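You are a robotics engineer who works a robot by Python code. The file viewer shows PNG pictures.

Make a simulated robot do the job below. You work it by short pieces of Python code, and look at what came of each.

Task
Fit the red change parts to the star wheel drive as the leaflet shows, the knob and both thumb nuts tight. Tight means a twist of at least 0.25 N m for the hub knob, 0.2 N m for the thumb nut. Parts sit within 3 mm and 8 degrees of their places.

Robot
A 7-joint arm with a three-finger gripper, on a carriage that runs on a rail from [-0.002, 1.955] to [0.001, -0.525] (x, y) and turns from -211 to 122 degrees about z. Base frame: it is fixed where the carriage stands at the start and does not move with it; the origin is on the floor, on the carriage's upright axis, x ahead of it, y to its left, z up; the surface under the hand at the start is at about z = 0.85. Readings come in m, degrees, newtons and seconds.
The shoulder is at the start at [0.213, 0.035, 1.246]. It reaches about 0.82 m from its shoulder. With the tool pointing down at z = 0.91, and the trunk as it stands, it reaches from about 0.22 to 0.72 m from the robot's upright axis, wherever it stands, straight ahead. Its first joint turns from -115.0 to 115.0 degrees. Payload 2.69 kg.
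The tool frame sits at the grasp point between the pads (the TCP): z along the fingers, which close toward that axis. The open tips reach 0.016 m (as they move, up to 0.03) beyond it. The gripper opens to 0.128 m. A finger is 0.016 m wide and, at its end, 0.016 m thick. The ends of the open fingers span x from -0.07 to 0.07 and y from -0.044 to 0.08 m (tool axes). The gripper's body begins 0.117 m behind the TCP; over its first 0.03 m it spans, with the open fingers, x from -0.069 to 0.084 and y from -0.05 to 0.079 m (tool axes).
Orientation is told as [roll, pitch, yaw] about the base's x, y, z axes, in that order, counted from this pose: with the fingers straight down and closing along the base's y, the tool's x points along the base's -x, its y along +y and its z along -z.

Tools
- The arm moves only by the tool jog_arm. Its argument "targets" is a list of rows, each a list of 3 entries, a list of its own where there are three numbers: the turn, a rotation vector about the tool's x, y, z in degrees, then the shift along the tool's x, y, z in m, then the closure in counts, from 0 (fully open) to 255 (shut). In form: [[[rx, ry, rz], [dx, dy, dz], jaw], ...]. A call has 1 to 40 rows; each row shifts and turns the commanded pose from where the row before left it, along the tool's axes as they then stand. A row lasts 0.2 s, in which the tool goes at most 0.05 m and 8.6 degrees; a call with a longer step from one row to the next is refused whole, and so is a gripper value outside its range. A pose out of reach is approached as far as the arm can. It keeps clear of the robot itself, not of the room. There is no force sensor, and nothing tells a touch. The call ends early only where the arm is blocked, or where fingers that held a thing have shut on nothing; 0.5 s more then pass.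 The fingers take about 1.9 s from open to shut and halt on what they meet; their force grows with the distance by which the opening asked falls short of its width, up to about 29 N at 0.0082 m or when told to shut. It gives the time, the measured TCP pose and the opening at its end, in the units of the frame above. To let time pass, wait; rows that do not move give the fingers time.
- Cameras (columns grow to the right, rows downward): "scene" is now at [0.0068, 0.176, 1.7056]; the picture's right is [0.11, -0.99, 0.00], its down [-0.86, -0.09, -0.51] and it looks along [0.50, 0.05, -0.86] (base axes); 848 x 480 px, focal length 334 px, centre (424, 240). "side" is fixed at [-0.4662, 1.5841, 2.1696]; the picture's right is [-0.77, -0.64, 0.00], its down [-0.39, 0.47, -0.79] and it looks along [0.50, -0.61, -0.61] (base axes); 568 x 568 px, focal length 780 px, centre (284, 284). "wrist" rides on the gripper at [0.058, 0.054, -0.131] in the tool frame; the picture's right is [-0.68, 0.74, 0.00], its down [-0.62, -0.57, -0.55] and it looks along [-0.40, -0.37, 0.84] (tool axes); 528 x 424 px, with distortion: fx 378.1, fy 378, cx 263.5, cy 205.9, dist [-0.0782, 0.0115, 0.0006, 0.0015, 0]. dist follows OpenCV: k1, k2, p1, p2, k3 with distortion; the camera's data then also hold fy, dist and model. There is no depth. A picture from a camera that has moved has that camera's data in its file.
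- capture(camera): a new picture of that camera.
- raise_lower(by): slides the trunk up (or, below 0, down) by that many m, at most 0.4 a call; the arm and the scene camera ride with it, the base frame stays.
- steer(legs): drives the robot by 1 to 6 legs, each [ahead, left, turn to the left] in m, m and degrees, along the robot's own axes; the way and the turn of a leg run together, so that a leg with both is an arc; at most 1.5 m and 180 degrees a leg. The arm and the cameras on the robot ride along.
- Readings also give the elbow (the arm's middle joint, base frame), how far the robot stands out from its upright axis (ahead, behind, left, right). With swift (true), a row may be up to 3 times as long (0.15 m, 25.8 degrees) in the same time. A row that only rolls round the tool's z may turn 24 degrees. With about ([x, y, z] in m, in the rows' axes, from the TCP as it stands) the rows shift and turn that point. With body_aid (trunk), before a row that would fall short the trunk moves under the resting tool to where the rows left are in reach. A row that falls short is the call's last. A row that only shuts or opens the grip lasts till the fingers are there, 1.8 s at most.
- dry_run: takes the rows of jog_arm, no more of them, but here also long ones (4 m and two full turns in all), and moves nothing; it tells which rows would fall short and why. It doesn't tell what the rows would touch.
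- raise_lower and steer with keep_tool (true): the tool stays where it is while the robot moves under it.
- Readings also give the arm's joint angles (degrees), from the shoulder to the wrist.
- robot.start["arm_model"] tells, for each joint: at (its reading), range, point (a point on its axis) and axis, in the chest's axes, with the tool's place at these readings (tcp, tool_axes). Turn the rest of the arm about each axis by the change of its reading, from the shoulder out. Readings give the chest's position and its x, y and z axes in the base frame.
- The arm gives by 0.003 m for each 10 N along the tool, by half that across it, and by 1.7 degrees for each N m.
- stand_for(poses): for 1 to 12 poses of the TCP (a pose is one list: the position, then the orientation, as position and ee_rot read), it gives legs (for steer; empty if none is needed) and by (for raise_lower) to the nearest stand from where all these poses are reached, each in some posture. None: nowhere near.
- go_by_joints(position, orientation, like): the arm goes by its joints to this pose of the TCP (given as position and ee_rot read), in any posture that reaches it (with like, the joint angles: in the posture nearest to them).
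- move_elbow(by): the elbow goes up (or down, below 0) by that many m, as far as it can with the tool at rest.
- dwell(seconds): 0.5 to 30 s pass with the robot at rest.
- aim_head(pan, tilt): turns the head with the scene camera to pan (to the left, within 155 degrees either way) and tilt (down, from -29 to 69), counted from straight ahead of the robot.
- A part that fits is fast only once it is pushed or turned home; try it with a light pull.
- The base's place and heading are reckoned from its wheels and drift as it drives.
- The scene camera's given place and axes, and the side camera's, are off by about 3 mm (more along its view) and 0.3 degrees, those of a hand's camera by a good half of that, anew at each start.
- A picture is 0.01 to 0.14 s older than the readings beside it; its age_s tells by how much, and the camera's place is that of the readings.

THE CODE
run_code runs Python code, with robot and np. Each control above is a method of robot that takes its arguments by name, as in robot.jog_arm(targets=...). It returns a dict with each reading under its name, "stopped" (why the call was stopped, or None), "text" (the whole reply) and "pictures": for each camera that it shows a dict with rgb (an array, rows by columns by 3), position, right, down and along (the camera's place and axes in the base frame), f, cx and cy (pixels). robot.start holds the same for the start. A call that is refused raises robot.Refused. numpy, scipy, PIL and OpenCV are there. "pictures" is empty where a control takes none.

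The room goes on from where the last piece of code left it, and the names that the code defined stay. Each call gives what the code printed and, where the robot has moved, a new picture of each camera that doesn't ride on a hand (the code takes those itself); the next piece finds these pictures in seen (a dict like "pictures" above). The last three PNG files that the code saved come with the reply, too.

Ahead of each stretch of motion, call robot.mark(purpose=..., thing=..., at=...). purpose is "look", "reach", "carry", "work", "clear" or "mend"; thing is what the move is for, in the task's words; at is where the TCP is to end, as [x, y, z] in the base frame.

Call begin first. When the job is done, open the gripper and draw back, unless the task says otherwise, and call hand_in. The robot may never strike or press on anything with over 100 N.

Request:
begin()

```text
The code runs in /workdir/runs/start0.
clock: 0.0
position: [0.5919, -0.0094, 1.1953]
ee_rot: [0.0, 0.0, 0.0]
gripper_width: 0.1276
joint angles: [-12.7, 19.4, 23.9, 84.1, -24.8, 85.5, -31.4]
elbow: [0.3608, 0.0174, 1.5145]
trunk travel left (down, up): [-0.883, 0.107]
robot x, y, heading: [-0.0002, -0.0008, 0.1]
stands out: [0.672, 0.218, 2.165, 0.735]
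chest position: [0.0002, -0.0012, 1.266]
chest axes: [[1.0, 0.0, 0.0], [0.0, 1.0, 0.0], [0.0, 0.0, 1.0]]
head pan, tilt: [6.1, 59.5]
at 0 s; pictures: scene, side
```

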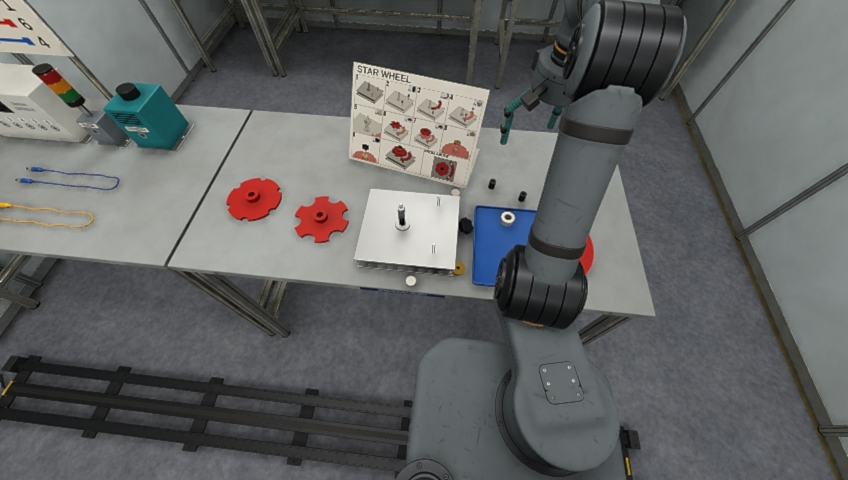

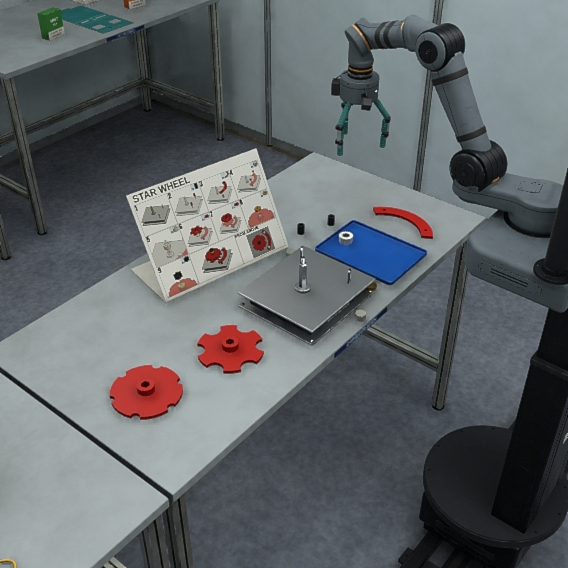

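```python
from PIL import Image
import cv2
print(robot.start.keys())
print(robot.start['text'])
print(robot.start['arm_model'])
P=robot.start['pictures']
for k,v in P.items(): print(k,{a:b for a,b in v.items() if a!='rgb'})
def crop(p,box,s,name):
    im=Image.fromarray(p['rgb'] if isinstance(p,dict) else p).crop(box); im=im.resize((int(im.width*s),int(im.height*s)),Image.LANCZOS); im.save(name)
crop(P['scene'],(335,50,505,200),7,'a.png')
crop(P['side'],(115,135,305,310),6,'b.png')
w=robot.capture(camera='wrist'); print(w['text'])
crop(w['pictures']['wrist'],(0,0,528,424),2,'c.png')
```

```text
dict_keys(['stopped', 'text', 'clock', 'position', 'ee_rot', 'gripper_width', 'joint angles', 'elbow', 'trunk travel left (down, up)', 'robot x, y, heading', 'stands out', 'chest position', 'chest axes', 'head pan, tilt', 'pictures', 'arm_model'])
clock: 0.0
position: [0.5919, -0.0094, 1.1953]
ee_rot: [0.0, 0.0, 0.0]
gripper_width: 0.1276
joint angles: [-12.7, 19.4, 23.9, 84.1, -24.8, 85.5, -31.4]
elbow: [0.3608, 0.0174, 1.5145]
trunk travel left (down, up): [-0.883, 0.107]
robot x, y, heading: [-0.0002, -0.0008, 0.1]
stands out: [0.672, 0.218, 2.165, 0.735]
chest position: [0.0002, -0.0012, 1.266]
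chest axes: [[1.0, 0.0, 0.0], [0.0, 1.0, 0.0], [0.0, 0.0, 1.0]]
head pan, tilt: [6.1, 59.5]
{'at': [-12.73, 19.35, 23.93, 84.05, -24.82, 85.52, -31.44], 'range': [[-112.0, 112.0], [-135.0, 135.0], [-18.0, 155.0], [2.0, 147.0], [-164.0, 164.0], [-164.0, 164.0], [-172.0, 172.0]], 'point': [[0.06, 0.0, -0.1], [0.2132, 0.0346, -0.02], [0.2132, 0.0346, 0.0], [0.3608, 0.0174, 0.2483], [0.442, 0.008, 0.2586], [0.5918, -0.0094, 0.2097], [0.5917, -0.0094, 0.1397]], 'axis': [[0.0, 0.0, -1.0], [0.0, 0.0, -1.0], [0.1154, 0.9933, 0.0], [0.1154, 0.9933, 0.0], [0.9448, -0.1097, -0.3088], [0.4517, 0.7388, -0.5001], [0.0, 0.0001, -1.0]], 'slides': [False, False, False, False, False, False, False], 'tcp': [0.5917, -0.0094, -0.0703], 'tool_axes': [[-1.0, 0.0, 0.0], [0.0, 1.0, 0.0001], [0.0, 0.0001, -1.0]]}
scene {'position': array([0.0068, 0.176 , 1.7056]), 'right': array([ 0.107 , -0.9943,  0.    ]), 'down': array([-0.8567, -0.0922, -0.5074]), 'along': array([ 0.5045,  0.0543, -0.8617]), 'f': 334.0, 'cx': 424.0, 'cy': 240.0, 'age_s': 0.021}
wrist {'position': array([0.5324, 0.0438, 1.3271]), 'right': array([0.6764, 0.7366, 0.0008]), 'down': array([ 0.6158, -0.566 ,  0.5481]), 'along': array([ 0.4042, -0.3702, -0.8364]), 'f': 378.1, 'cx': 263.5, 'cy': 205.9, 'fy': 378.0, 'dist': array([-0.0782,  0.0115,  0.0006,  0.0015,  0.    ]), 'model': 'radial', 'age_s': 0.023}
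side {'position': array([-0.4662,  1.5841,  2.1696]), 'right': array([-0.7723, -0.6353,  0.    ]), 'down': array([-0.3873,  0.4708, -0.7927]), 'along': array([ 0.5036, -0.6122, -0.6096]), 'f': 780.3, 'cx': 284.0, 'cy': 284.0, 'age_s': 0.037}
taken
at 0 s; pictures: a.png, b.png, c.png
```

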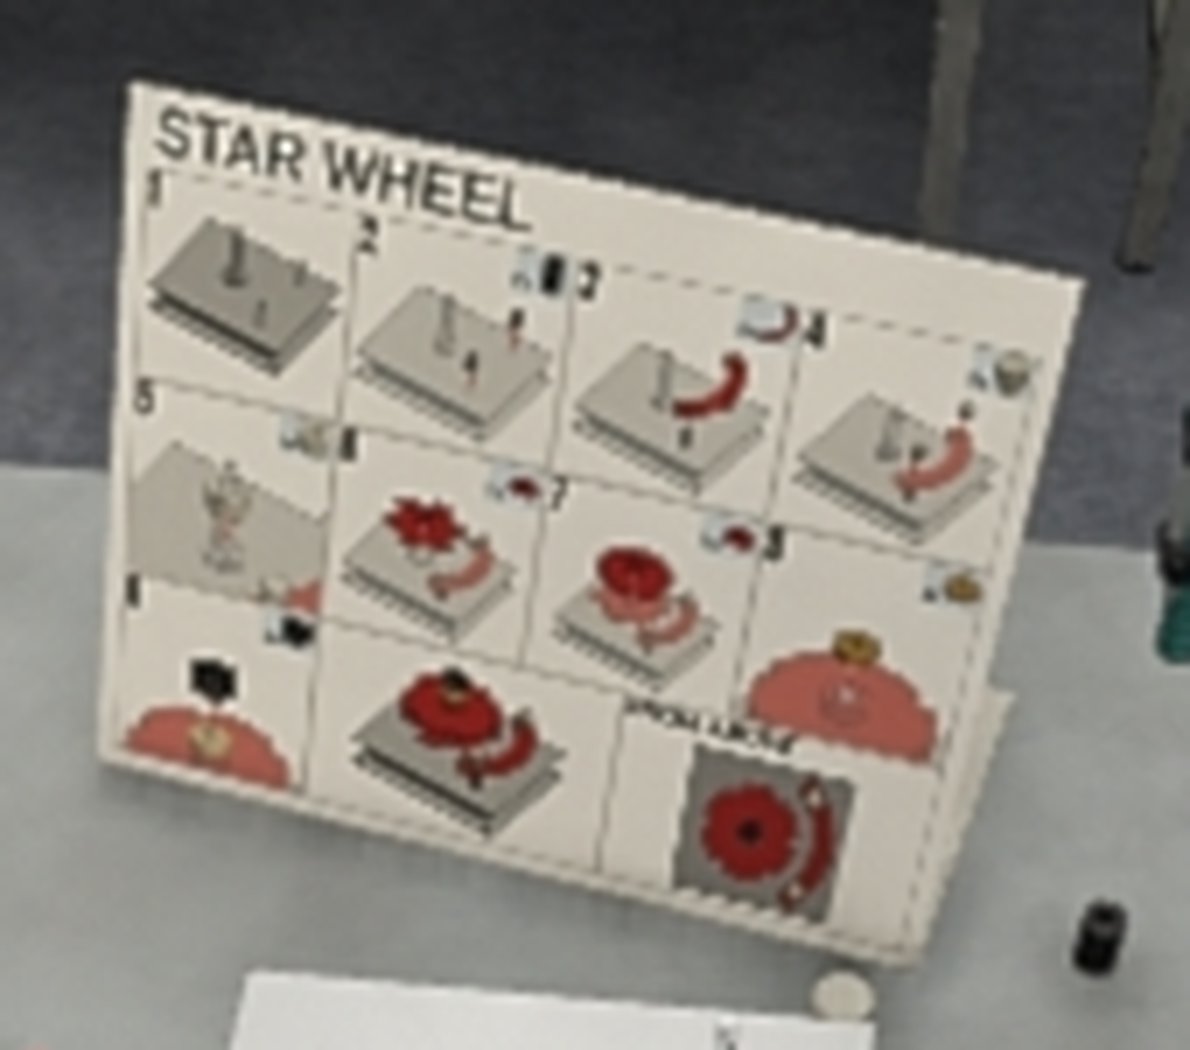

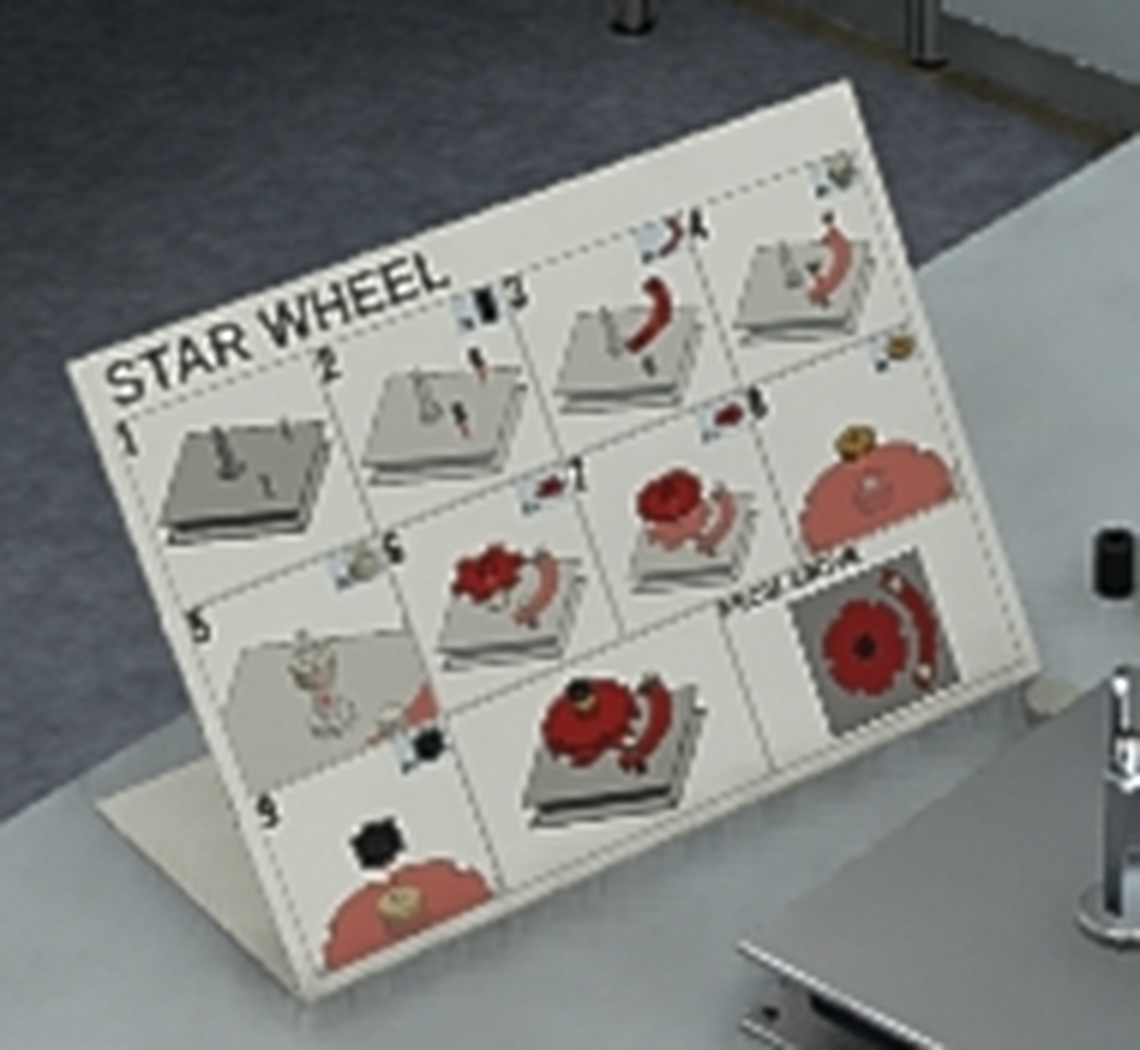

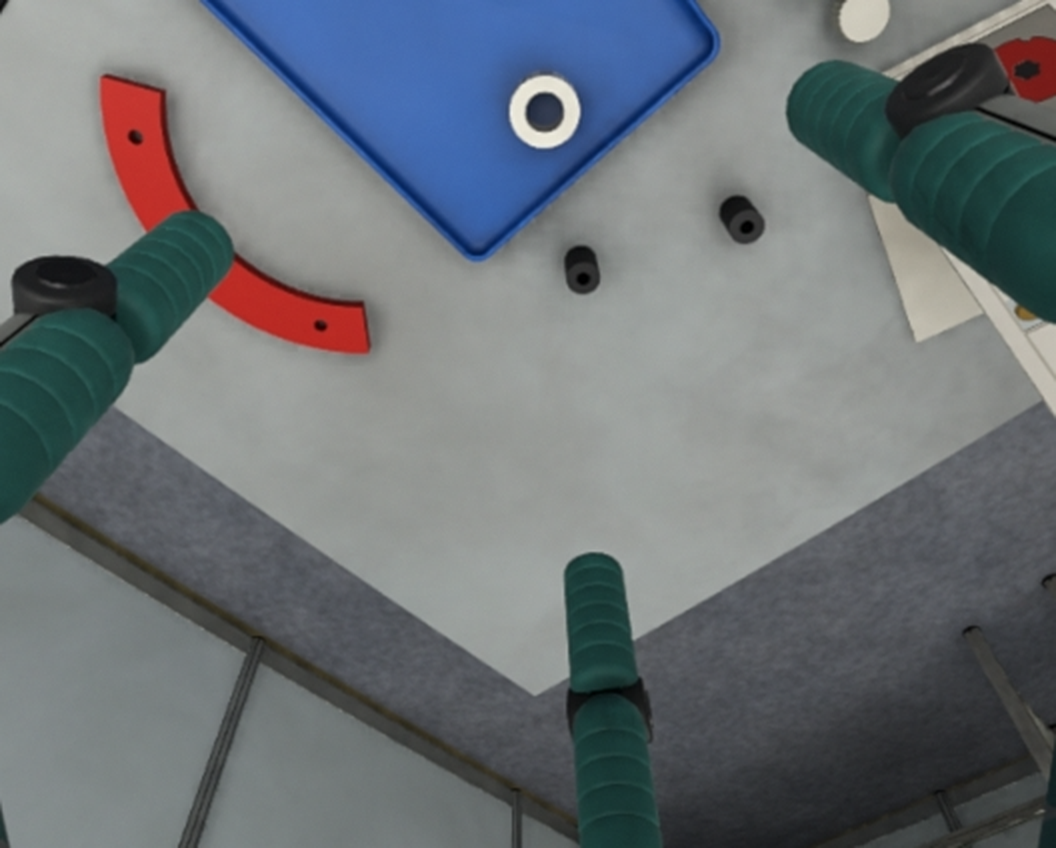

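```python
crop(P['scene'],(345,170,545,300),6,'a.png')
crop(P['side'],(225,195,445,355),6,'b.png')
crop(P['side'],(100,315,275,425),7,'c.png')
```

```text
at 0 s; pictures: a.png, b.png, c.png
```

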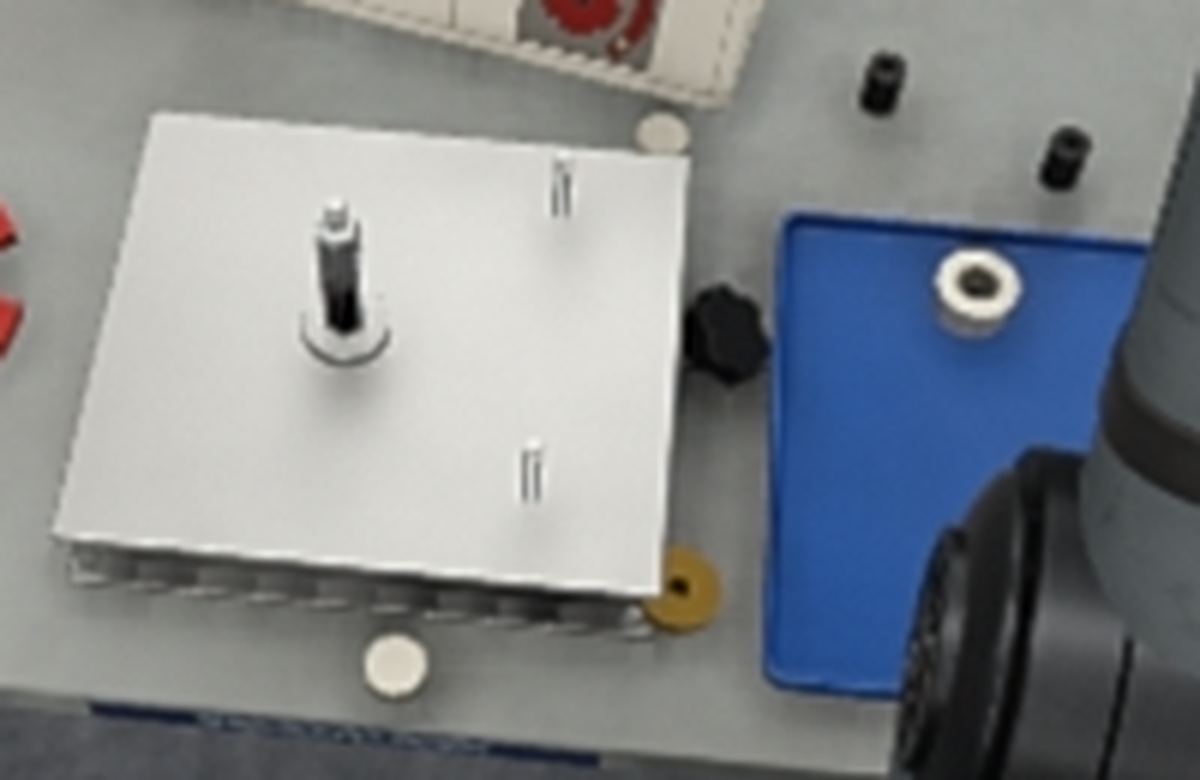

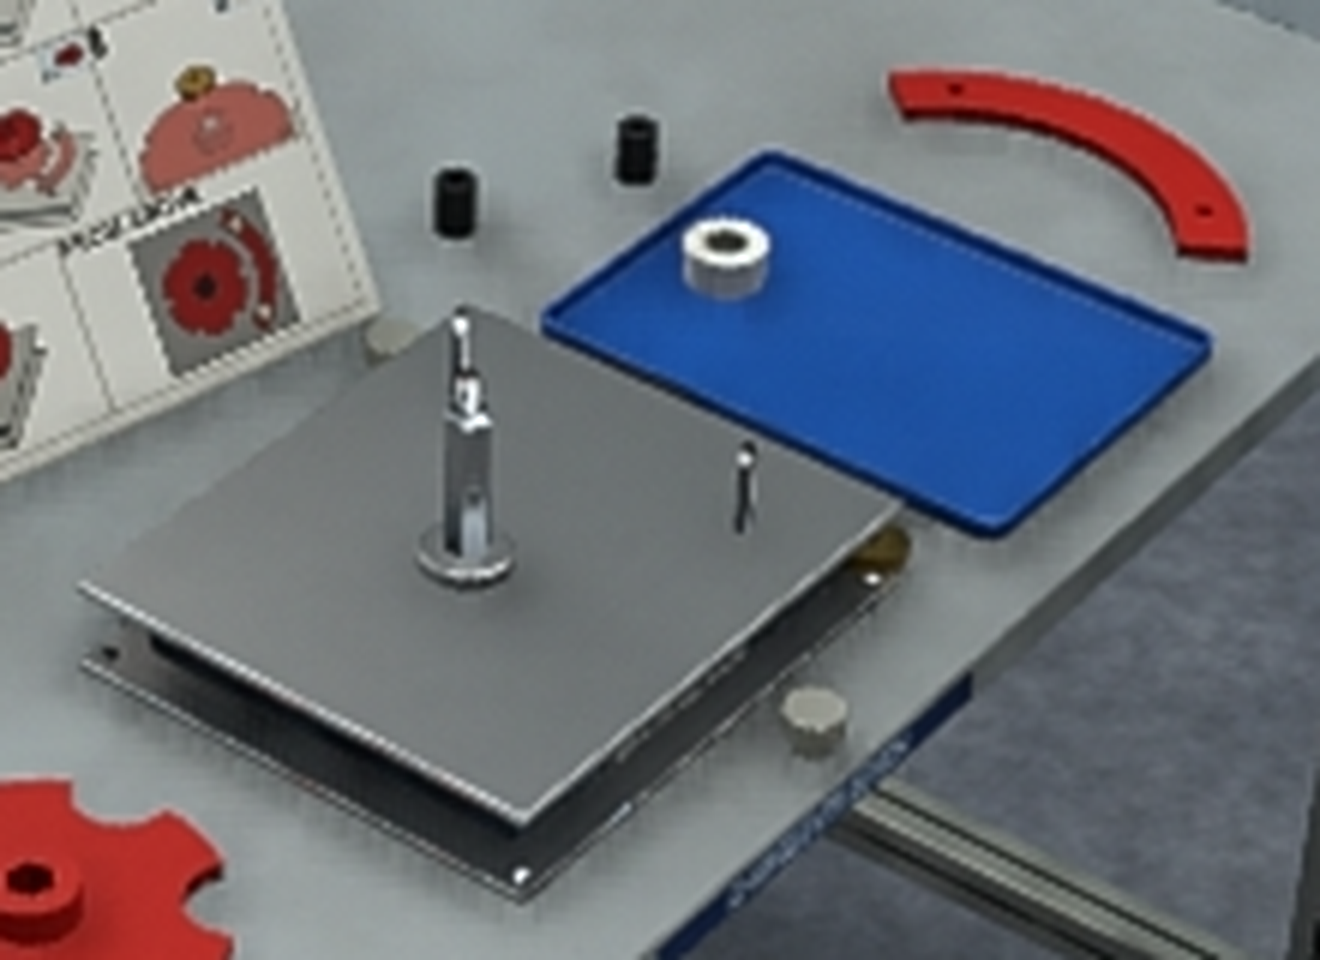

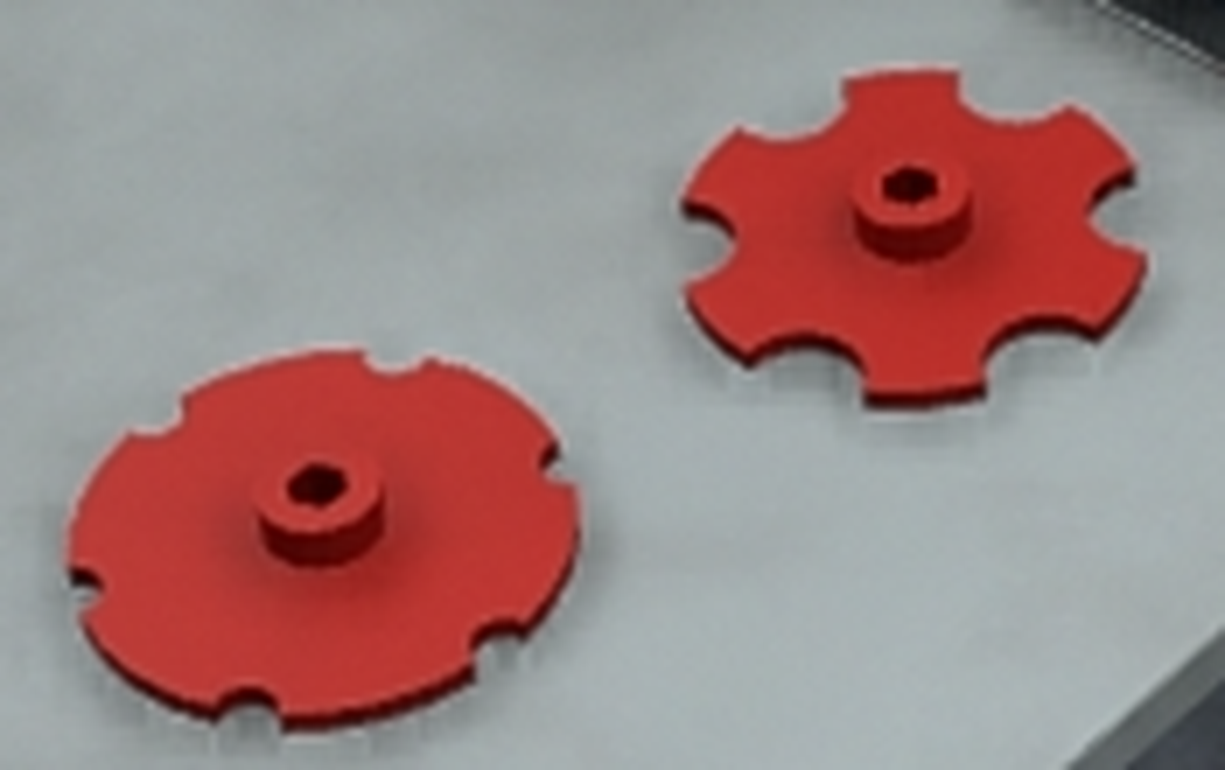

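```python
from scipy.spatial.transform import Rotation as Rot
np.set_printoptions(precision=4,suppress=True,linewidth=150)
W0=w['pictures']['wrist']
def ray(p,u,v):
    if 'dist' in p:
        K=np.array([[p['f'],0,p['cx']],[0,p['fy'],p['cy']],[0,0,1]])
        x,y=cv2.undistortPointsIter(np.array([[[u,v]]],float),K,p['dist'],None,None,(3,50,1e-10))[0,0]
    else: x,y=(u-p['cx'])/p['f'],(v-p['cy'])/p['f']
    d=p['along']+x*p['right']+y*p['down']; return p['position'],d/np.linalg.norm(d)
def onz(p,u,v,z):
    o,d=ray(p,u,v); return o+d*(z-o[2])/d[2]
def proj(p,X):
    X=np.atleast_2d(X)-p['position']; z=X@p['along']; x=X@p['right']/z; y=X@p['down']/z
    if 'dist' in p:
        k1,k2,p1,p2,k3=p['dist']; r2=x*x+y*y; s=1+k1*r2+k2*r2**2+k3*r2**3
        x,y=x*s+2*p1*x*y+p2*(r2+2*x*x),y*s+p1*(r2+2*y*y)+2*p2*x*y
    return np.c_[p['cx']+p['f']*x,p['cy']+p.get('fy',p['f'])*y]
def tri(*obs):
    A=np.zeros((3,3));b=np.zeros(3)
    for p,u,v in obs:
        o,d=ray(p,u,v);M=np.eye(3)-np.outer(d,d);A+=M;b+=M@o
    X=np.linalg.solve(A,b)
    return X,[np.round(proj(p,X)[0]-(u,v),1) for p,u,v in obs]
S=P['scene'];D=P['side']
sa=lambda x,y:(S,345+x/6-.5,170+y/6-.5)
sb=lambda x,y:(D,225+x/6-.5,195+y/6-.5)
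wc=lambda x,y:(W0,x/2-.5,y/2-.5)
for n,o in dict(sp1top=[sa(886,68),sb(456,178),wc(746,227)],sp2top=[sa(1069,143),sb(637,126),wc(583,278)],
   collar=[sa(977,283),sb(727,241),wc(545,111)],nutA=[sa(662,133),sb(392,336),wc(864,16)],nutB=[sa(395,664),sb(815,707)],
   shaft_top=[sa(336,208),sb(467,378)],shaft_base=[sa(345,328),sb(467,552)],stud1top=[sa(563,156),sb(460,318)],stud2top=[sa(533,443),sb(746,450)],stud2b=[sa(530,500),sb(744,530)],
   c1=[sa(55,533),sb(524,817)],c2=[sa(153,113),sb(80,582)],c3=[sa(690,157),sb(465,305)],c4=[sa(660,594),sb(908,500)],washer=[sa(680,586),sb(875,545)]).items():
    print(n,*tri(*o))
for n,o in dict(h1=[sb(956,90),wc(320,325)],h2=[sb(1204,211),wc(135,136)]).items(): print(n,*tri(*o))
print(tri((S,320,214.5),(D,100+910/7-.5,315+186/7-.5)),tri((S,252,194.5),(D,100+318/7-.5,315+485/7-.5)))
print('knob',onz(*sa(727,333),0.875))
print('leaflet',tri((S,335+130/7,50+80/7),(D,115+68/6,135+362/6)),tri((S,335+1085/7,50+280/7),(D,115+848/6,135+78/6)),tri((S,335+100/7,50+760/7),(D,115+308/6,135+1000/6)),tri((S,335+915/7,50+965/7),(D,115+1040/6,135+668/6)),sep='\n')
```

```text
sp1top [0.7379 0.0359 0.8822] [array([-0.3, -1.9]), array([1.4, 1.5]), array([-0.4,  0.8])]
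sp2top [ 0.6961 -0.0592  0.8832] [array([-0.2, -1.8]), array([1.4, 1.5]), array([-0.1,  0.7])]
collar [ 0.6047 -0.0102  0.8786] [array([-0.5, -1.8]), array([1.3, 1.2]), array([-0.7,  0.8])]
nutA [0.6846 0.1528 0.8751] [array([-0.6, -1.4]), array([1.3, 1. ]), array([-0.7,  1.5])]
nutB [0.3685 0.2524 0.8752] [array([-0.1, -1.5]), array([1.3, 0.9])]
shaft_top [0.5292 0.2945 0.9984] [array([-0., -2.]), array([1.4, 1.5])]
shaft_base [0.5264 0.2954 0.9064] [array([-0. , -1.8]), array([1.4, 1.4])]
stud1top [0.609  0.1992 0.9443] [array([ 0. , -1.3]), array([0.9, 1. ])]
stud2top [0.4486 0.199  0.9452] [array([-0.1, -1.4]), array([1. , 0.9])]
stud2b [0.4454 0.1991 0.9015] [array([-0.1, -1.9]), array([1.5, 1.2])]
c1 [0.4054 0.4116 0.8987] [array([-0.1, -1.4]), array([1.2, 0.9])]
c2 [0.6506 0.4132 0.8993] [array([-0. , -1.5]), array([1.1, 1.3])]
c3 [0.6541 0.1363 0.8969] [array([ 0.1, -1.6]), array([1.1, 1.3])]
c4 [0.4012 0.1373 0.9047] [array([-0.1, -1.4]), array([1.1, 0.8])]
washer [0.4251 0.1259 0.8622] [array([-0. , -0.6]), array([0.5, 0.4])]
h1 [ 0.6064 -0.2117  0.8722] [array([ 0.5, -0.1]), array([1.2, 0. ])]
h2 [ 0.4486 -0.1962  0.8716] [array([ 0.3, -0.2]), array([ 0.8, -0.1])]
(array([0.5537, 0.5518, 0.8755]), [array([-0.1, -1.6]), array([1.3, 1.4])]) (array([0.6064, 0.7858, 0.8738]), [array([-0.1, -1.4]), array([1.3, 1.4])])
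knob [0.5576 0.1111 0.875 ]
leaflet
(array([0.961 , 0.4929, 1.1109]), [array([ 0.1, -1.5]), array([0.6, 1.4])])
(array([0.8712, 0.0803, 1.1098]), [array([ 0.4, -1.9]), array([0.7, 1.6])])
(array([0.8117, 0.5239, 0.851 ]), [array([-0. , -1.4]), array([1. , 1.4])])
(array([0.722 , 0.1156, 0.8531]), [array([ 0.1, -1.2]), array([0.9, 1. ])])
at 0 s; pictures: none, as the robot has not moved
```

```python
crop(P['side'],(315,10,415,165),7,'a.png')
crop(W0,(20,15,220,195),5,'b.png')
R0=np.diag([-1.,1,-1])
def Rof(rpy): return Rot.from_euler('xyz',rpy,degrees=True).as_matrix()@R0
def rpy(R): return Rot.from_matrix(R@R0.T).as_euler('xyz',degrees=True)
cmd=dict(p=np.array([0.5918,-0.0098,1.1955]),R=Rof([0,0,0]),j=0)
def rowto(p0,Ra,p1,Rb,j): return [list(map(float,Rot.from_matrix(Ra.T@Rb).as_rotvec(degrees=True))),list(map(float,Ra.T@(np.array(p1)-p0))),j]
r=robot.dry_run(targets=[rowto(cmd['p'],cmd['R'],[0.696,-0.059,0.89],Rof([0,0,80]),100)]);print(r)
r=robot.dry_run(targets=[rowto(cmd['p'],cmd['R'],[0.738,0.036,0.89],Rof([0,0,80]),100)]);print(r['text'])
print(robot.stand_for(poses=[[0.738,0.036,0.89,0,0,80]]))
print(robot.stand_for(poses=[[0.738,0.036,0.89,0,0,80],[0.738,0.036,0.94,0,0,80],[0.449,0.199,1.0,0,0,80],[0.3685,0.252,0.88,0,0,0]]))
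print(robot.stand_for(poses=[[0.606,0.786,0.89,0,0,80],[0.425,0.126,0.88,0,0,0],[0.529,0.295,1.06,0,0,0]]))
```

```text
{'stopped': None, 'text': 'every row is in reach', 'every row is in reach': '', 'pictures': {}}
would fall short: row 1 (row 1: the arm can't take that pose from this posture; short by 0.008 m and 2.0 degrees; the last pose is in reach with the trunk moved by -0.05 m; with body_aid the robot looks for a place from which the rows are in reach)
{'stopped': None, 'text': 'legs: None\nby: None', 'legs': None, 'by': None, 'pictures': {}}
{'stopped': None, 'text': 'legs: None\nby: None', 'legs': None, 'by': None, 'pictures': {}}
{'stopped': None, 'text': 'legs: [[-0.0004, 0.451, 0.0]]\nby: 0.0', 'legs': [[-0.0004, 0.451, 0.0]], 'by': 0.0, 'pictures': {}}
at 0 s; pictures: scene, side, a.png, b.png
```

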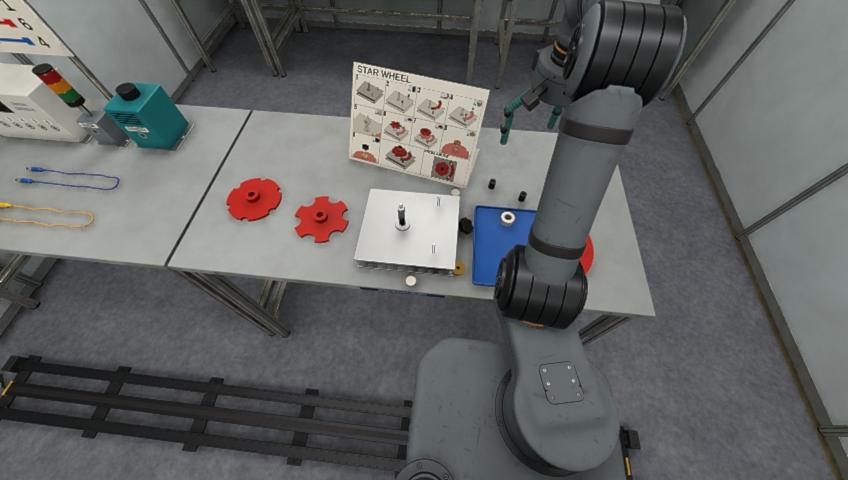

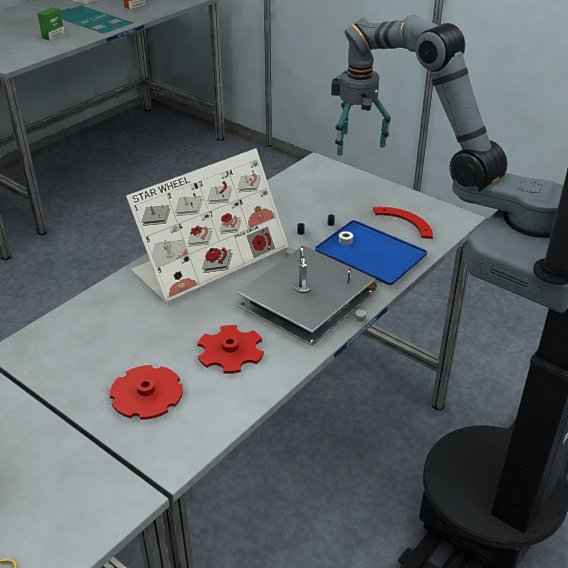

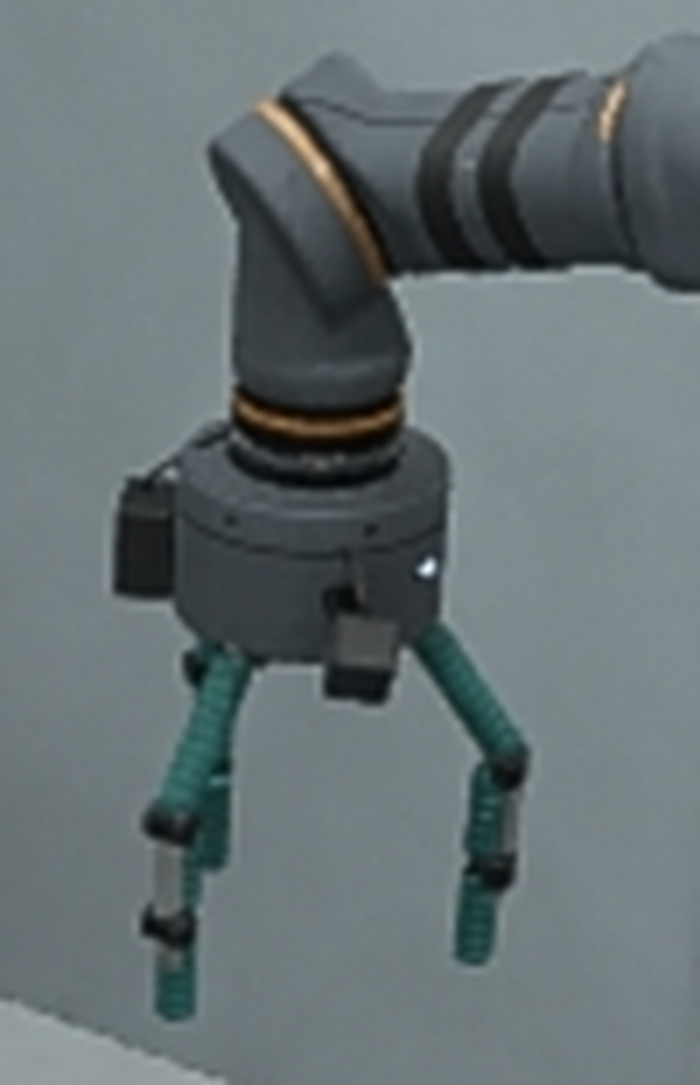

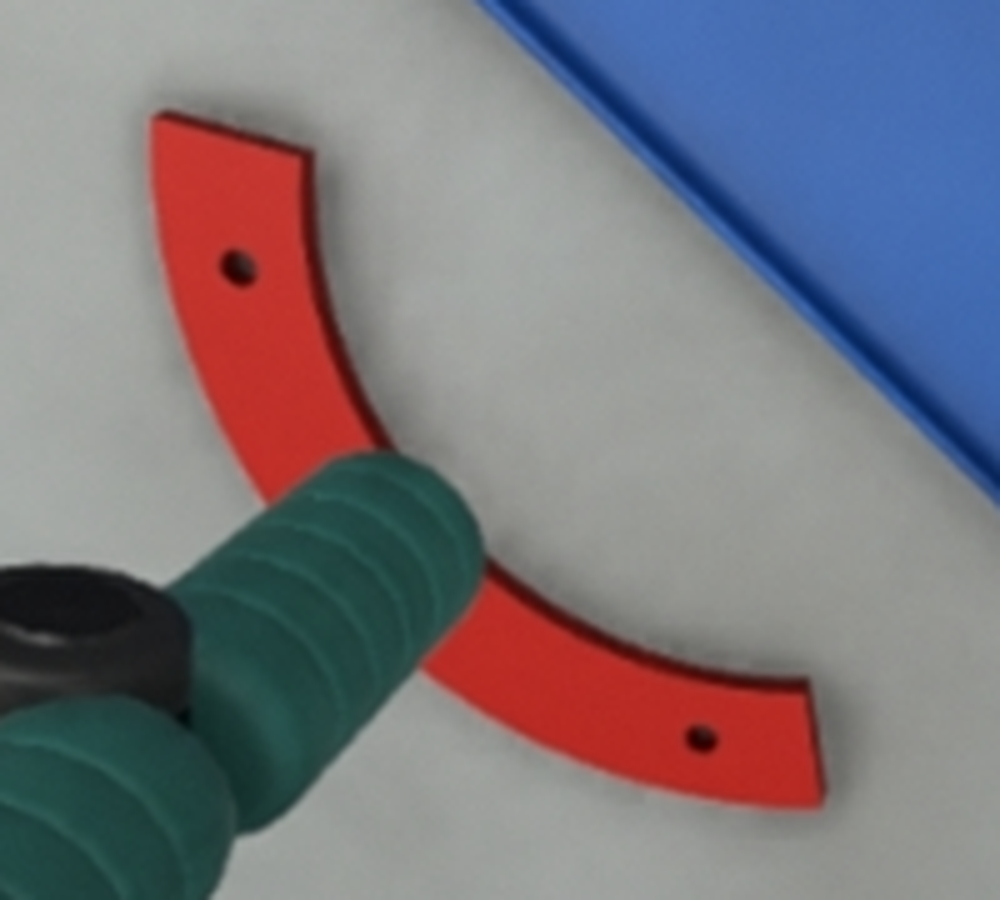

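```python
from scipy.optimize import least_squares
AM=robot.start['arm_model']
def fk(q,chest=np.array([0,-0.0005,1.266]),allp=False):
    R=np.eye(3);t=np.zeros(3);pts=[]
    for i in range(7):
        a=np.array(AM['axis'][i]);a=a/np.linalg.norm(a);p=np.array(AM['point'][i])
        pts.append(R@p+t+chest)
        Ri=Rot.from_rotvec(a*np.radians(q[i]-AM['at'][i])).as_matrix()
        t=t+R@(p-Ri@p);R=R@Ri
    out=(R@np.array(AM['tcp'])+t+chest,R@np.array(AM['tool_axes']).T)
    return out+(pts,) if allp else out
rng=np.array(AM['range'])
def ik(p,R,q0,chest):
    def f(q):
        a,b=fk(q,chest);return np.r_[(a-p)*1000,Rot.from_matrix(b.T@R).as_rotvec(degrees=True)*5,(q-q0)*0.001]
    s=least_squares(f,np.clip(q0,rng[:,0]+.01,rng[:,1]-.01),bounds=(rng[:,0],rng[:,1]));return s.x,np.linalg.norm(s.fun[:6])
q0=np.array(AM['at'])
for dz in (-0.05,-0.08,-0.1,-0.12):
  for pitch in (0,-1,-2,-3,-5):
    q,e=ik(np.array([0.738,0.036,0.887]),Rot.from_euler('y',pitch,degrees=True).as_matrix()@Rof([0,0,80]),q0,np.array([0,0,1.266+dz]));print(dz,pitch,q.round(0),round(e,2))
for pitch in (-1,-2,-3,-4,-5,-7):
    print(pitch,robot.stand_for(poses=[[0.738,0.036,0.887,*map(float,rpy(Rot.from_euler('y',pitch,degrees=True).as_matrix()@Rof([0,0,80])))]])['text'])
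```

```text
-0.05 0 [  -4.    1.   85.   22.  -25.   86. -102.] 0.0
-0.05 -1 [ -4.   2.  81.  32. -22.  78. -99.] 0.0
-0.05 -2 [ -5.   2.  78.  39. -20.  72. -97.] 0.0
-0.05 -3 [ -5.   3.  76.  43. -19.  68. -96.] 0.0
-0.05 -5 [ -6.   4.  73.  51. -16.  60. -94.] 0.0
-0.08 0 [  -4.    1.   80.   27.  -25.   87. -102.] 0.0
-0.08 -1 [  -5.    2.   76.   35.  -23.   80. -100.] 0.0
-0.08 -2 [ -5.   2.  74.  41. -21.  75. -98.] 0.0
-0.08 -3 [ -5.   3.  72.  45. -20.  70. -97.] 0.0
-0.08 -5 [ -6.   4.  69.  53. -17.  63. -95.] 0.0
-0.1 0 [  -4.    1.   77.   28.  -26.   89. -103.] 0.0
-0.1 -1 [  -5.    2.   74.   36.  -24.   82. -101.] 0.0
-0.1 -2 [ -5.   2.  72.  41. -22.  77. -99.] 0.0
-0.1 -3 [ -5.   3.  70.  45. -20.  73. -98.] 0.0
-0.1 -5 [ -6.   4.  66.  53. -18.  65. -95.] 0.0
-0.12 0 [  -4.    1.   75.   27.  -28.   92. -105.] 0.0
-0.12 -1 [  -4.    2.   72.   35.  -25.   85. -102.] 0.0
-0.12 -2 [  -5.    2.   69.   41.  -23.   80. -100.] 0.0
-0.12 -3 [ -5.   3.  67.  45. -21.  76. -99.] 0.0
-0.12 -5 [ -6.   4.  64.  53. -19.  68. -96.] 0.0
-1 legs: None
by: None
-2 legs: []
by: -0.1
-3 legs: []
by: -0.1
-4 legs: []
by: -0.1
-5 legs: []
by: -0.1
-7 legs: []
by: -0.1
at 0 s; pictures: scene, side
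```

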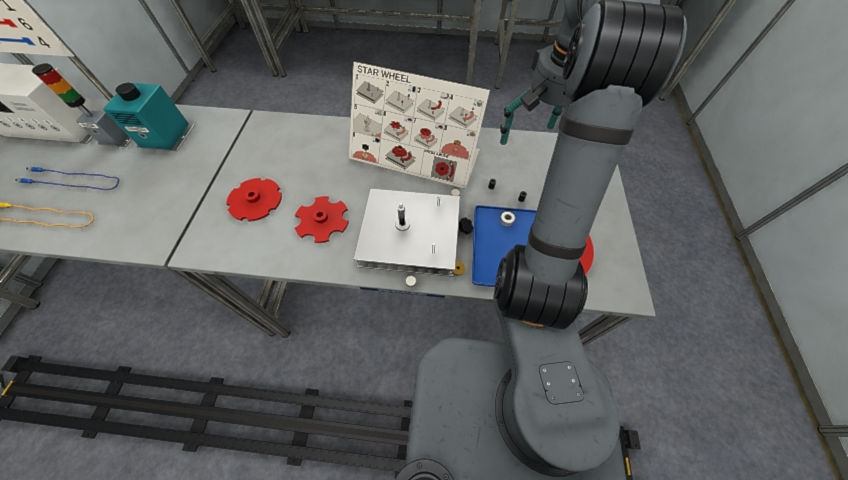

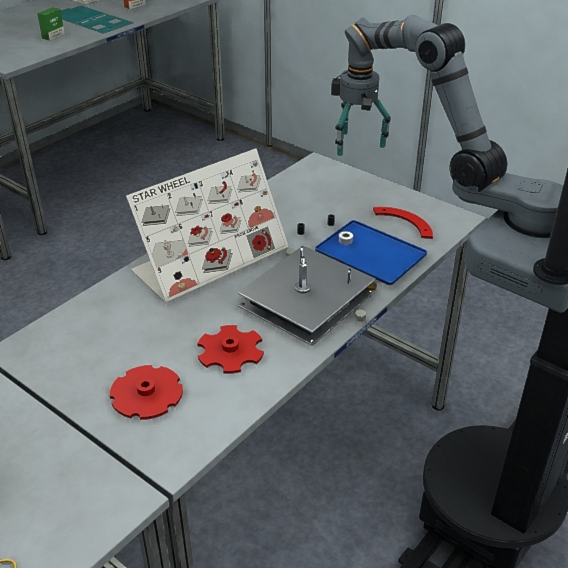

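```python
from scipy.interpolate import CubicSpline, PchipInterpolator
# camera in tool frame (nominal)
Rt=Rof(robot.start['ee_rot']);pt=np.array(robot.start['position'])
camR_t=Rt.T@np.c_[W0['right'],W0['down'],W0['along']];camp_t=Rt.T@(W0['position']-pt)
print(camR_t,camp_t)
def wcam(p,R):
    C=R@camR_t;d=dict(W0);d.pop('rgb');d.update(position=np.array(p)+R@camp_t,right=C[:,0],down=C[:,1],along=C[:,2]);return d
LF=np.array([[0.961,0.493,1.111],[0.871,0.080,1.11],[0.722,0.116,0.853],[0.812,0.524,0.851]])
oth=np.array([[0.696,-0.059,0.883],[0.738,0.036,0.883],[0.609,0.199,0.944],[0.529,0.295,1.0],[0.685,0.153,0.875]])
for p,y in (([0.65,-0.035,1.19],90),([0.65,-0.035,1.19],75),([0.68,0.03,1.19],90),([0.68,0.03,1.19],105),([0.70,0.03,1.17],105)):
    print(p,y,proj(wcam(p,Rof([0,0,y])),LF).round().tolist(),proj(wcam(p,Rof([0,0,y])),oth).round().tolist())
print(w.keys())
for i in range(3):
    c=robot.capture(camera='wrist')['pictures']['wrist'];print(c['position'],c['along'],np.abs(c['rgb'].astype(float)-W0['rgb']).mean())
```

```text
[[-0.6764 -0.6158 -0.4042]
 [ 0.7366 -0.566  -0.3702]
 [-0.0008 -0.5481  0.8364]] [ 0.0595  0.0532 -0.1318]
[0.65, -0.035, 1.19] 90 [[348.0, 502.0], [174.0, 362.0], [299.0, 165.0], [397.0, 332.0]] [[220.0, 61.0], [251.0, 142.0], [424.0, 189.0], [547.0, 229.0], [340.0, 174.0]]
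[0.65, -0.035, 1.19] 75 [[456.0, 485.0], [242.0, 371.0], [329.0, 153.0], [473.0, 300.0]] [[225.0, 72.0], [274.0, 142.0], [462.0, 148.0], [609.0, 159.0], [371.0, 153.0]]
[0.68, 0.03, 1.19] 90 [[340.0, 486.0], [137.0, 313.0], [285.0, 118.0], [393.0, 308.0]] [[195.0, -6.0], [231.0, 88.0], [419.0, 135.0], [553.0, 174.0], [328.0, 126.0]]
[0.68, 0.03, 1.19] 105 [[240.0, 489.0], [81.0, 284.0], [266.0, 121.0], [323.0, 325.0]] [[210.0, -24.0], [222.0, 78.0], [389.0, 168.0], [498.0, 232.0], [305.0, 139.0]]
[0.7, 0.03, 1.17] 105 [[252.0, 502.0], [90.0, 294.0], [280.0, 120.0], [334.0, 330.0]] [[225.0, -35.0], [236.0, 74.0], [412.0, 169.0], [526.0, 236.0], [322.0, 138.0]]
dict_keys(['stopped', 'text', 'taken', 'pictures'])
[0.5324 0.0438 1.3271] [ 0.4042 -0.3702 -0.8364] 2.646397643891748
[0.5324 0.0438 1.3271] [ 0.4042 -0.3702 -0.8364] 3.7307285710882407
[0.5324 0.0438 1.3271] [ 0.4042 -0.3702 -0.8364] 12.580388198017914
at 0 s; pictures: none, as the robot has not moved
```

```python
cmd=dict(p=np.array([0.5918,-0.0098,1.1955]),yaw=0.,tilt=np.zeros(2),j=0)
def Rc(yaw,tilt=(0,0)): return Rot.from_rotvec([tilt[0],tilt[1],0],degrees=True).as_matrix()@Rof([0,0,yaw])
LOG=[];last=robot.start
def state(): return np.r_[cmd['p'],cmd['yaw'],cmd['tilt'],cmd['j']]
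def plan(wps,v=0.2,w=38,blend=0.03,acc=2):
    """wps: dicts with p,yaw,tilt,j -> list of states, corners rounded, eased"""
    pts=[state()]
    for d in wps:
        s=pts[-1].copy()
        if 'p' in d: s[:3]=d['p']
        if 'z' in d: s[2]=d['z']
        if 'yaw' in d: s[3]=d['yaw']
        if 'tilt' in d: s[4:6]=d['tilt']
        if 'j' in d: s[6]=d['j']
        pts.append(s)
    dense=[pts[0]]
    for i in range(1,len(pts)-1):
        a,b,c=pts[i-1:i+2];bl=wps[i-1].get('b',blend)
        fa=min(.5,bl/max(np.linalg.norm((a-b)[:3]),1e-6));fc=min(.5,bl/max(np.linalg.norm((c-b)[:3]),1e-6))
        A=b+(a-b)*fa;C=b+(c-b)*fc
        for t in np.linspace(0,1,15): dense.append((1-t)**2*A+2*t*(1-t)*b+t*t*C)
    dense.append(pts[-1]);dense=np.array(dense);d=np.diff(dense,axis=0)
    dt=np.max([np.linalg.norm(d[:,:3],axis=1)/v,np.linalg.norm(d[:,3:6],axis=1)/w,np.abs(d[:,6])/130,np.full(len(d),1e-9)],axis=0)
    T=np.r_[0,np.cumsum(dt)];n=1
    while True:
        k=np.arange(n);wt=np.minimum(1,np.minimum(k+1,n-k)/(acc+1))
        if wt.sum()*0.2>=T[-1]: break
        n+=1
    ts=np.cumsum(wt)/wt.sum()*T[-1]
    return np.array([np.interp(ts,T,dense[:,i]) for i in range(7)]).T
def torows(sts):
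    s0=state();rows=[]
    for s in sts:
        r=rowto(s0[:3],Rc(s0[3],s0[4:6]),s[:3],Rc(s[3],s[4:6]),int(round(s[6])))
        r[0]=[round(x,5) for x in r[0]];r[1]=[round(x,7) for x in r[1]];rows.append(r);s0=s
    return rows
def show(r):
    print('t',r['clock'],'p',r['position'],'rot',r['ee_rot'],'w',r['gripper_width'],'q',r['joint angles'],'stop',r['stopped'],'| cmd',cmd['p'],round(cmd['yaw'],1),cmd['j'],'err mm',((np.array(r['position'])-cmd['p'])*1000).round(1))
def run(sts,quiet=False):
    global last
    for i in range(0,len(sts),40):
        ch=sts[i:i+40];r=robot.jog_arm(targets=torows(ch));s=ch[-1]
        cmd.update(p=s[:3].copy(),yaw=float(s[3]),tilt=s[4:6].copy(),j=int(round(s[6])));last=r
        LOG.append((state(),{k:v for k,v in r.items() if k!='pictures'}))
        if r['stopped']: print('STOPPED',r['text']);break
    if not quiet: show(r)
    return r
def go(*wps,dry=False,**k):
    sts=plan(wps,**k)
    if dry: print(len(sts),robot.dry_run(targets=torows(sts[::max(1,len(sts)//39+1)].tolist() and np.r_[sts[:-1:len(sts)//39+1],sts[-1:]]))['text']);return
    return run(sts)
PIC={}
def snap(name,n=6,cam='wrist',save=True,s=2):
    ps=[robot.capture(camera=cam)['pictures'][cam] for i in range(n)]
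    p=dict(ps[-1]);p['rgb']=np.mean([a['rgb'] for a in ps[1:]],axis=0).round().astype(np.uint8)
    p['cmd']=state();p['tcp']=np.array(last['position']);p['rot']=np.array(last['ee_rot']);p['w']=last['gripper_width'];p['q']=last['joint angles']
    PIC[name]=p
    if save: crop(p,(0,0,p['rgb'].shape[1],p['rgb'].shape[0]),s,name+'.png')
    return p
snap('w0',save=False);snap('s0',cam='scene',save=False);snap('d0',cam='side',save=False)
robot.mark(purpose='reach',thing='first black spacer',at=[0.696,-0.059,0.888])
r=go(dict(p=[0.655,-0.035,1.18],yaw=85))
print(r['text'],r['pictures'].keys())
p=snap('w1',s=2.5)
```

```text
t 3.1 p [0.6545, -0.0357, 1.1797] rot [0.0, -0.1, 85.0] w 0.1276 q [3.6, -0.2, 37.9, 63.4, -28.2, 94.3, -116.6] stop None | cmd [ 0.655 -0.035  1.18 ] 85.0 0 err mm [-0.5 -0.7 -0.3]
clock: 3.1
position: [0.6545, -0.0357, 1.1797]
ee_rot: [0.0, -0.1, 85.0]
gripper_width: 0.1276
joint angles: [3.6, -0.2, 37.9, 63.4, -28.2, 94.3, -116.6]
elbow: [0.4204, -0.023, 1.4704]
joints allow a turn about the tool's z of: [330.0, -60.0]
trunk travel left (down, up): [-0.883, 0.107]
robot x, y, heading: [-0.0002, -0.0008, 0.1]
stands out: [0.713, 0.219, 2.165, 0.735]
chest position: [0.0005, -0.0014, 1.266]
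chest axes: [[1.0, 0.0, -0.0003], [0.0, 1.0, 0.0002], [0.0003, -0.0002, 1.0]]
head pan, tilt: [6.1, 59.5] dict_keys([])
at 3 s; pictures: scene, side, w1.png
```

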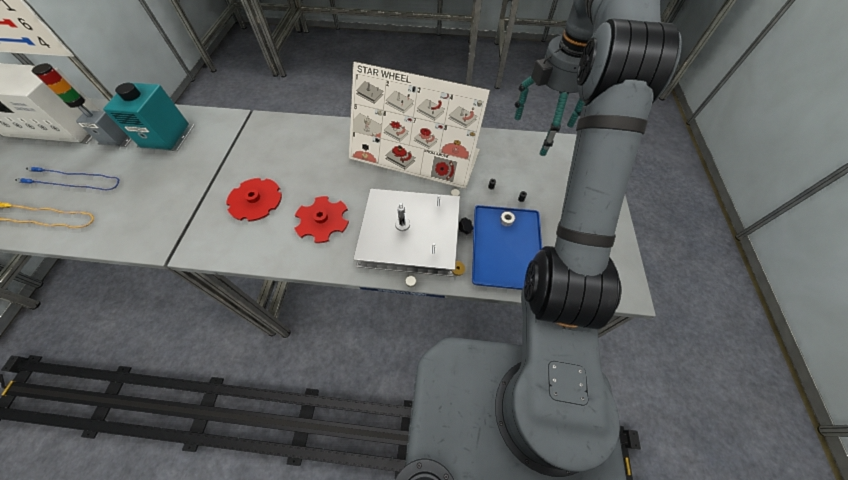

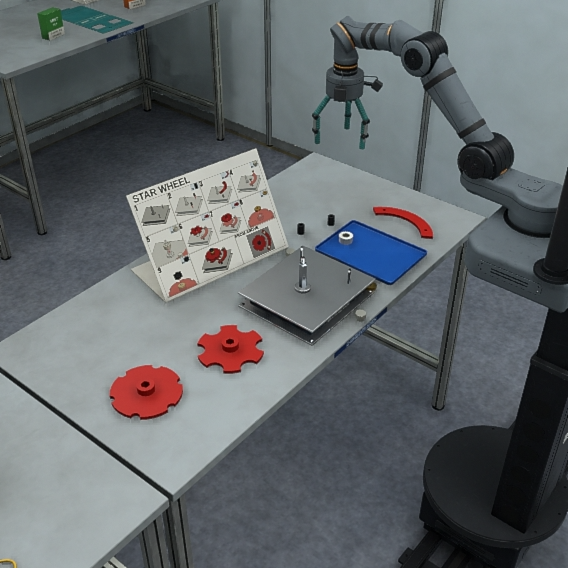

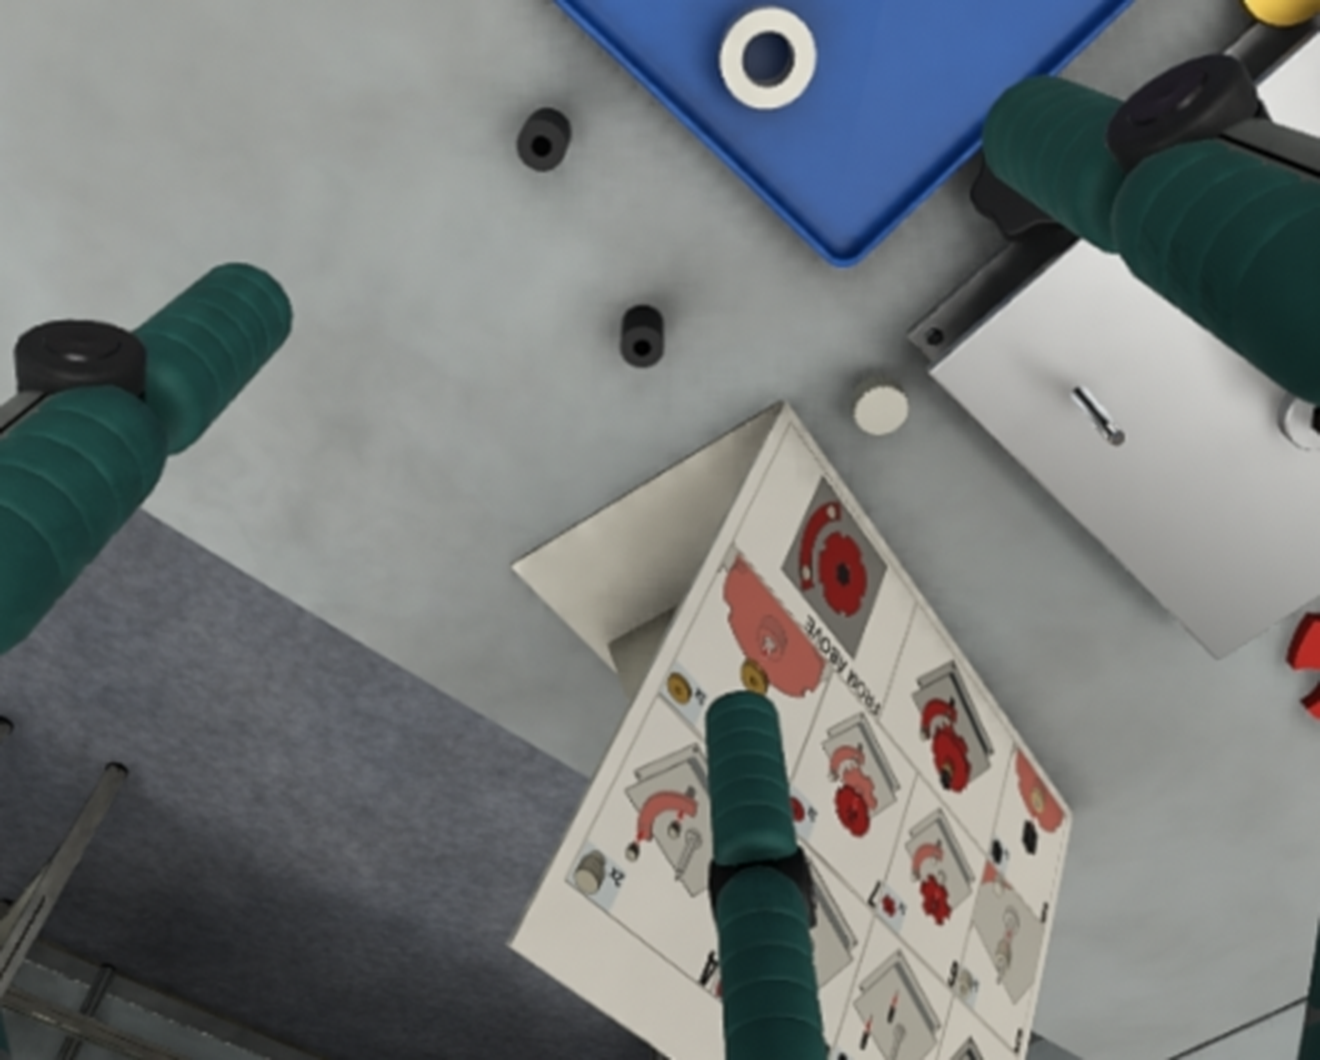

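```python
def rect(p,o,ex,ey,W,H,name=None):
    g=np.mgrid[0:H,0:W].reshape(2,-1).T;X=o+g[:,1:2]*ex+g[:,0:1]*ey
    uv=proj(p,X).astype(np.float32).reshape(H,W,2)
    d=X-p['position'];bad=((d@p['along'])/np.linalg.norm(d,axis=1)<(0.68 if 'dist' in p else 0.1)).reshape(H,W);uv[bad]=-10
    im=cv2.remap(p['rgb'],uv[...,0],uv[...,1],cv2.INTER_CUBIC)
    if name: Image.fromarray(im).save(name)
    return im
rect(PIC['w1'],LF[0],(LF[1]-LF[0])/1300,(LF[3]-LF[0])/950,1320,980,'a.png')
r=robot.raise_lower(by=-0.09);last=r;cmd['p'][2]-=0.09;show(r);print(r['chest position'])
p=snap('w2',s=2.5)
```

```text
t 4.8 p [0.6549, -0.0352, 1.0899] rot [-0.1, -0.1, 84.8] w 0.1276 q [2.8, 0.8, 37.8, 63.4, -28.2, 94.3, -116.7] stop None | cmd [ 0.655 -0.035  1.09 ] 85.0 0 err mm [-0.1 -0.2 -0.1]
[0.0003, 0.0003, 1.1762]
at 5 s; pictures: scene, side, a.png, w2.png
```

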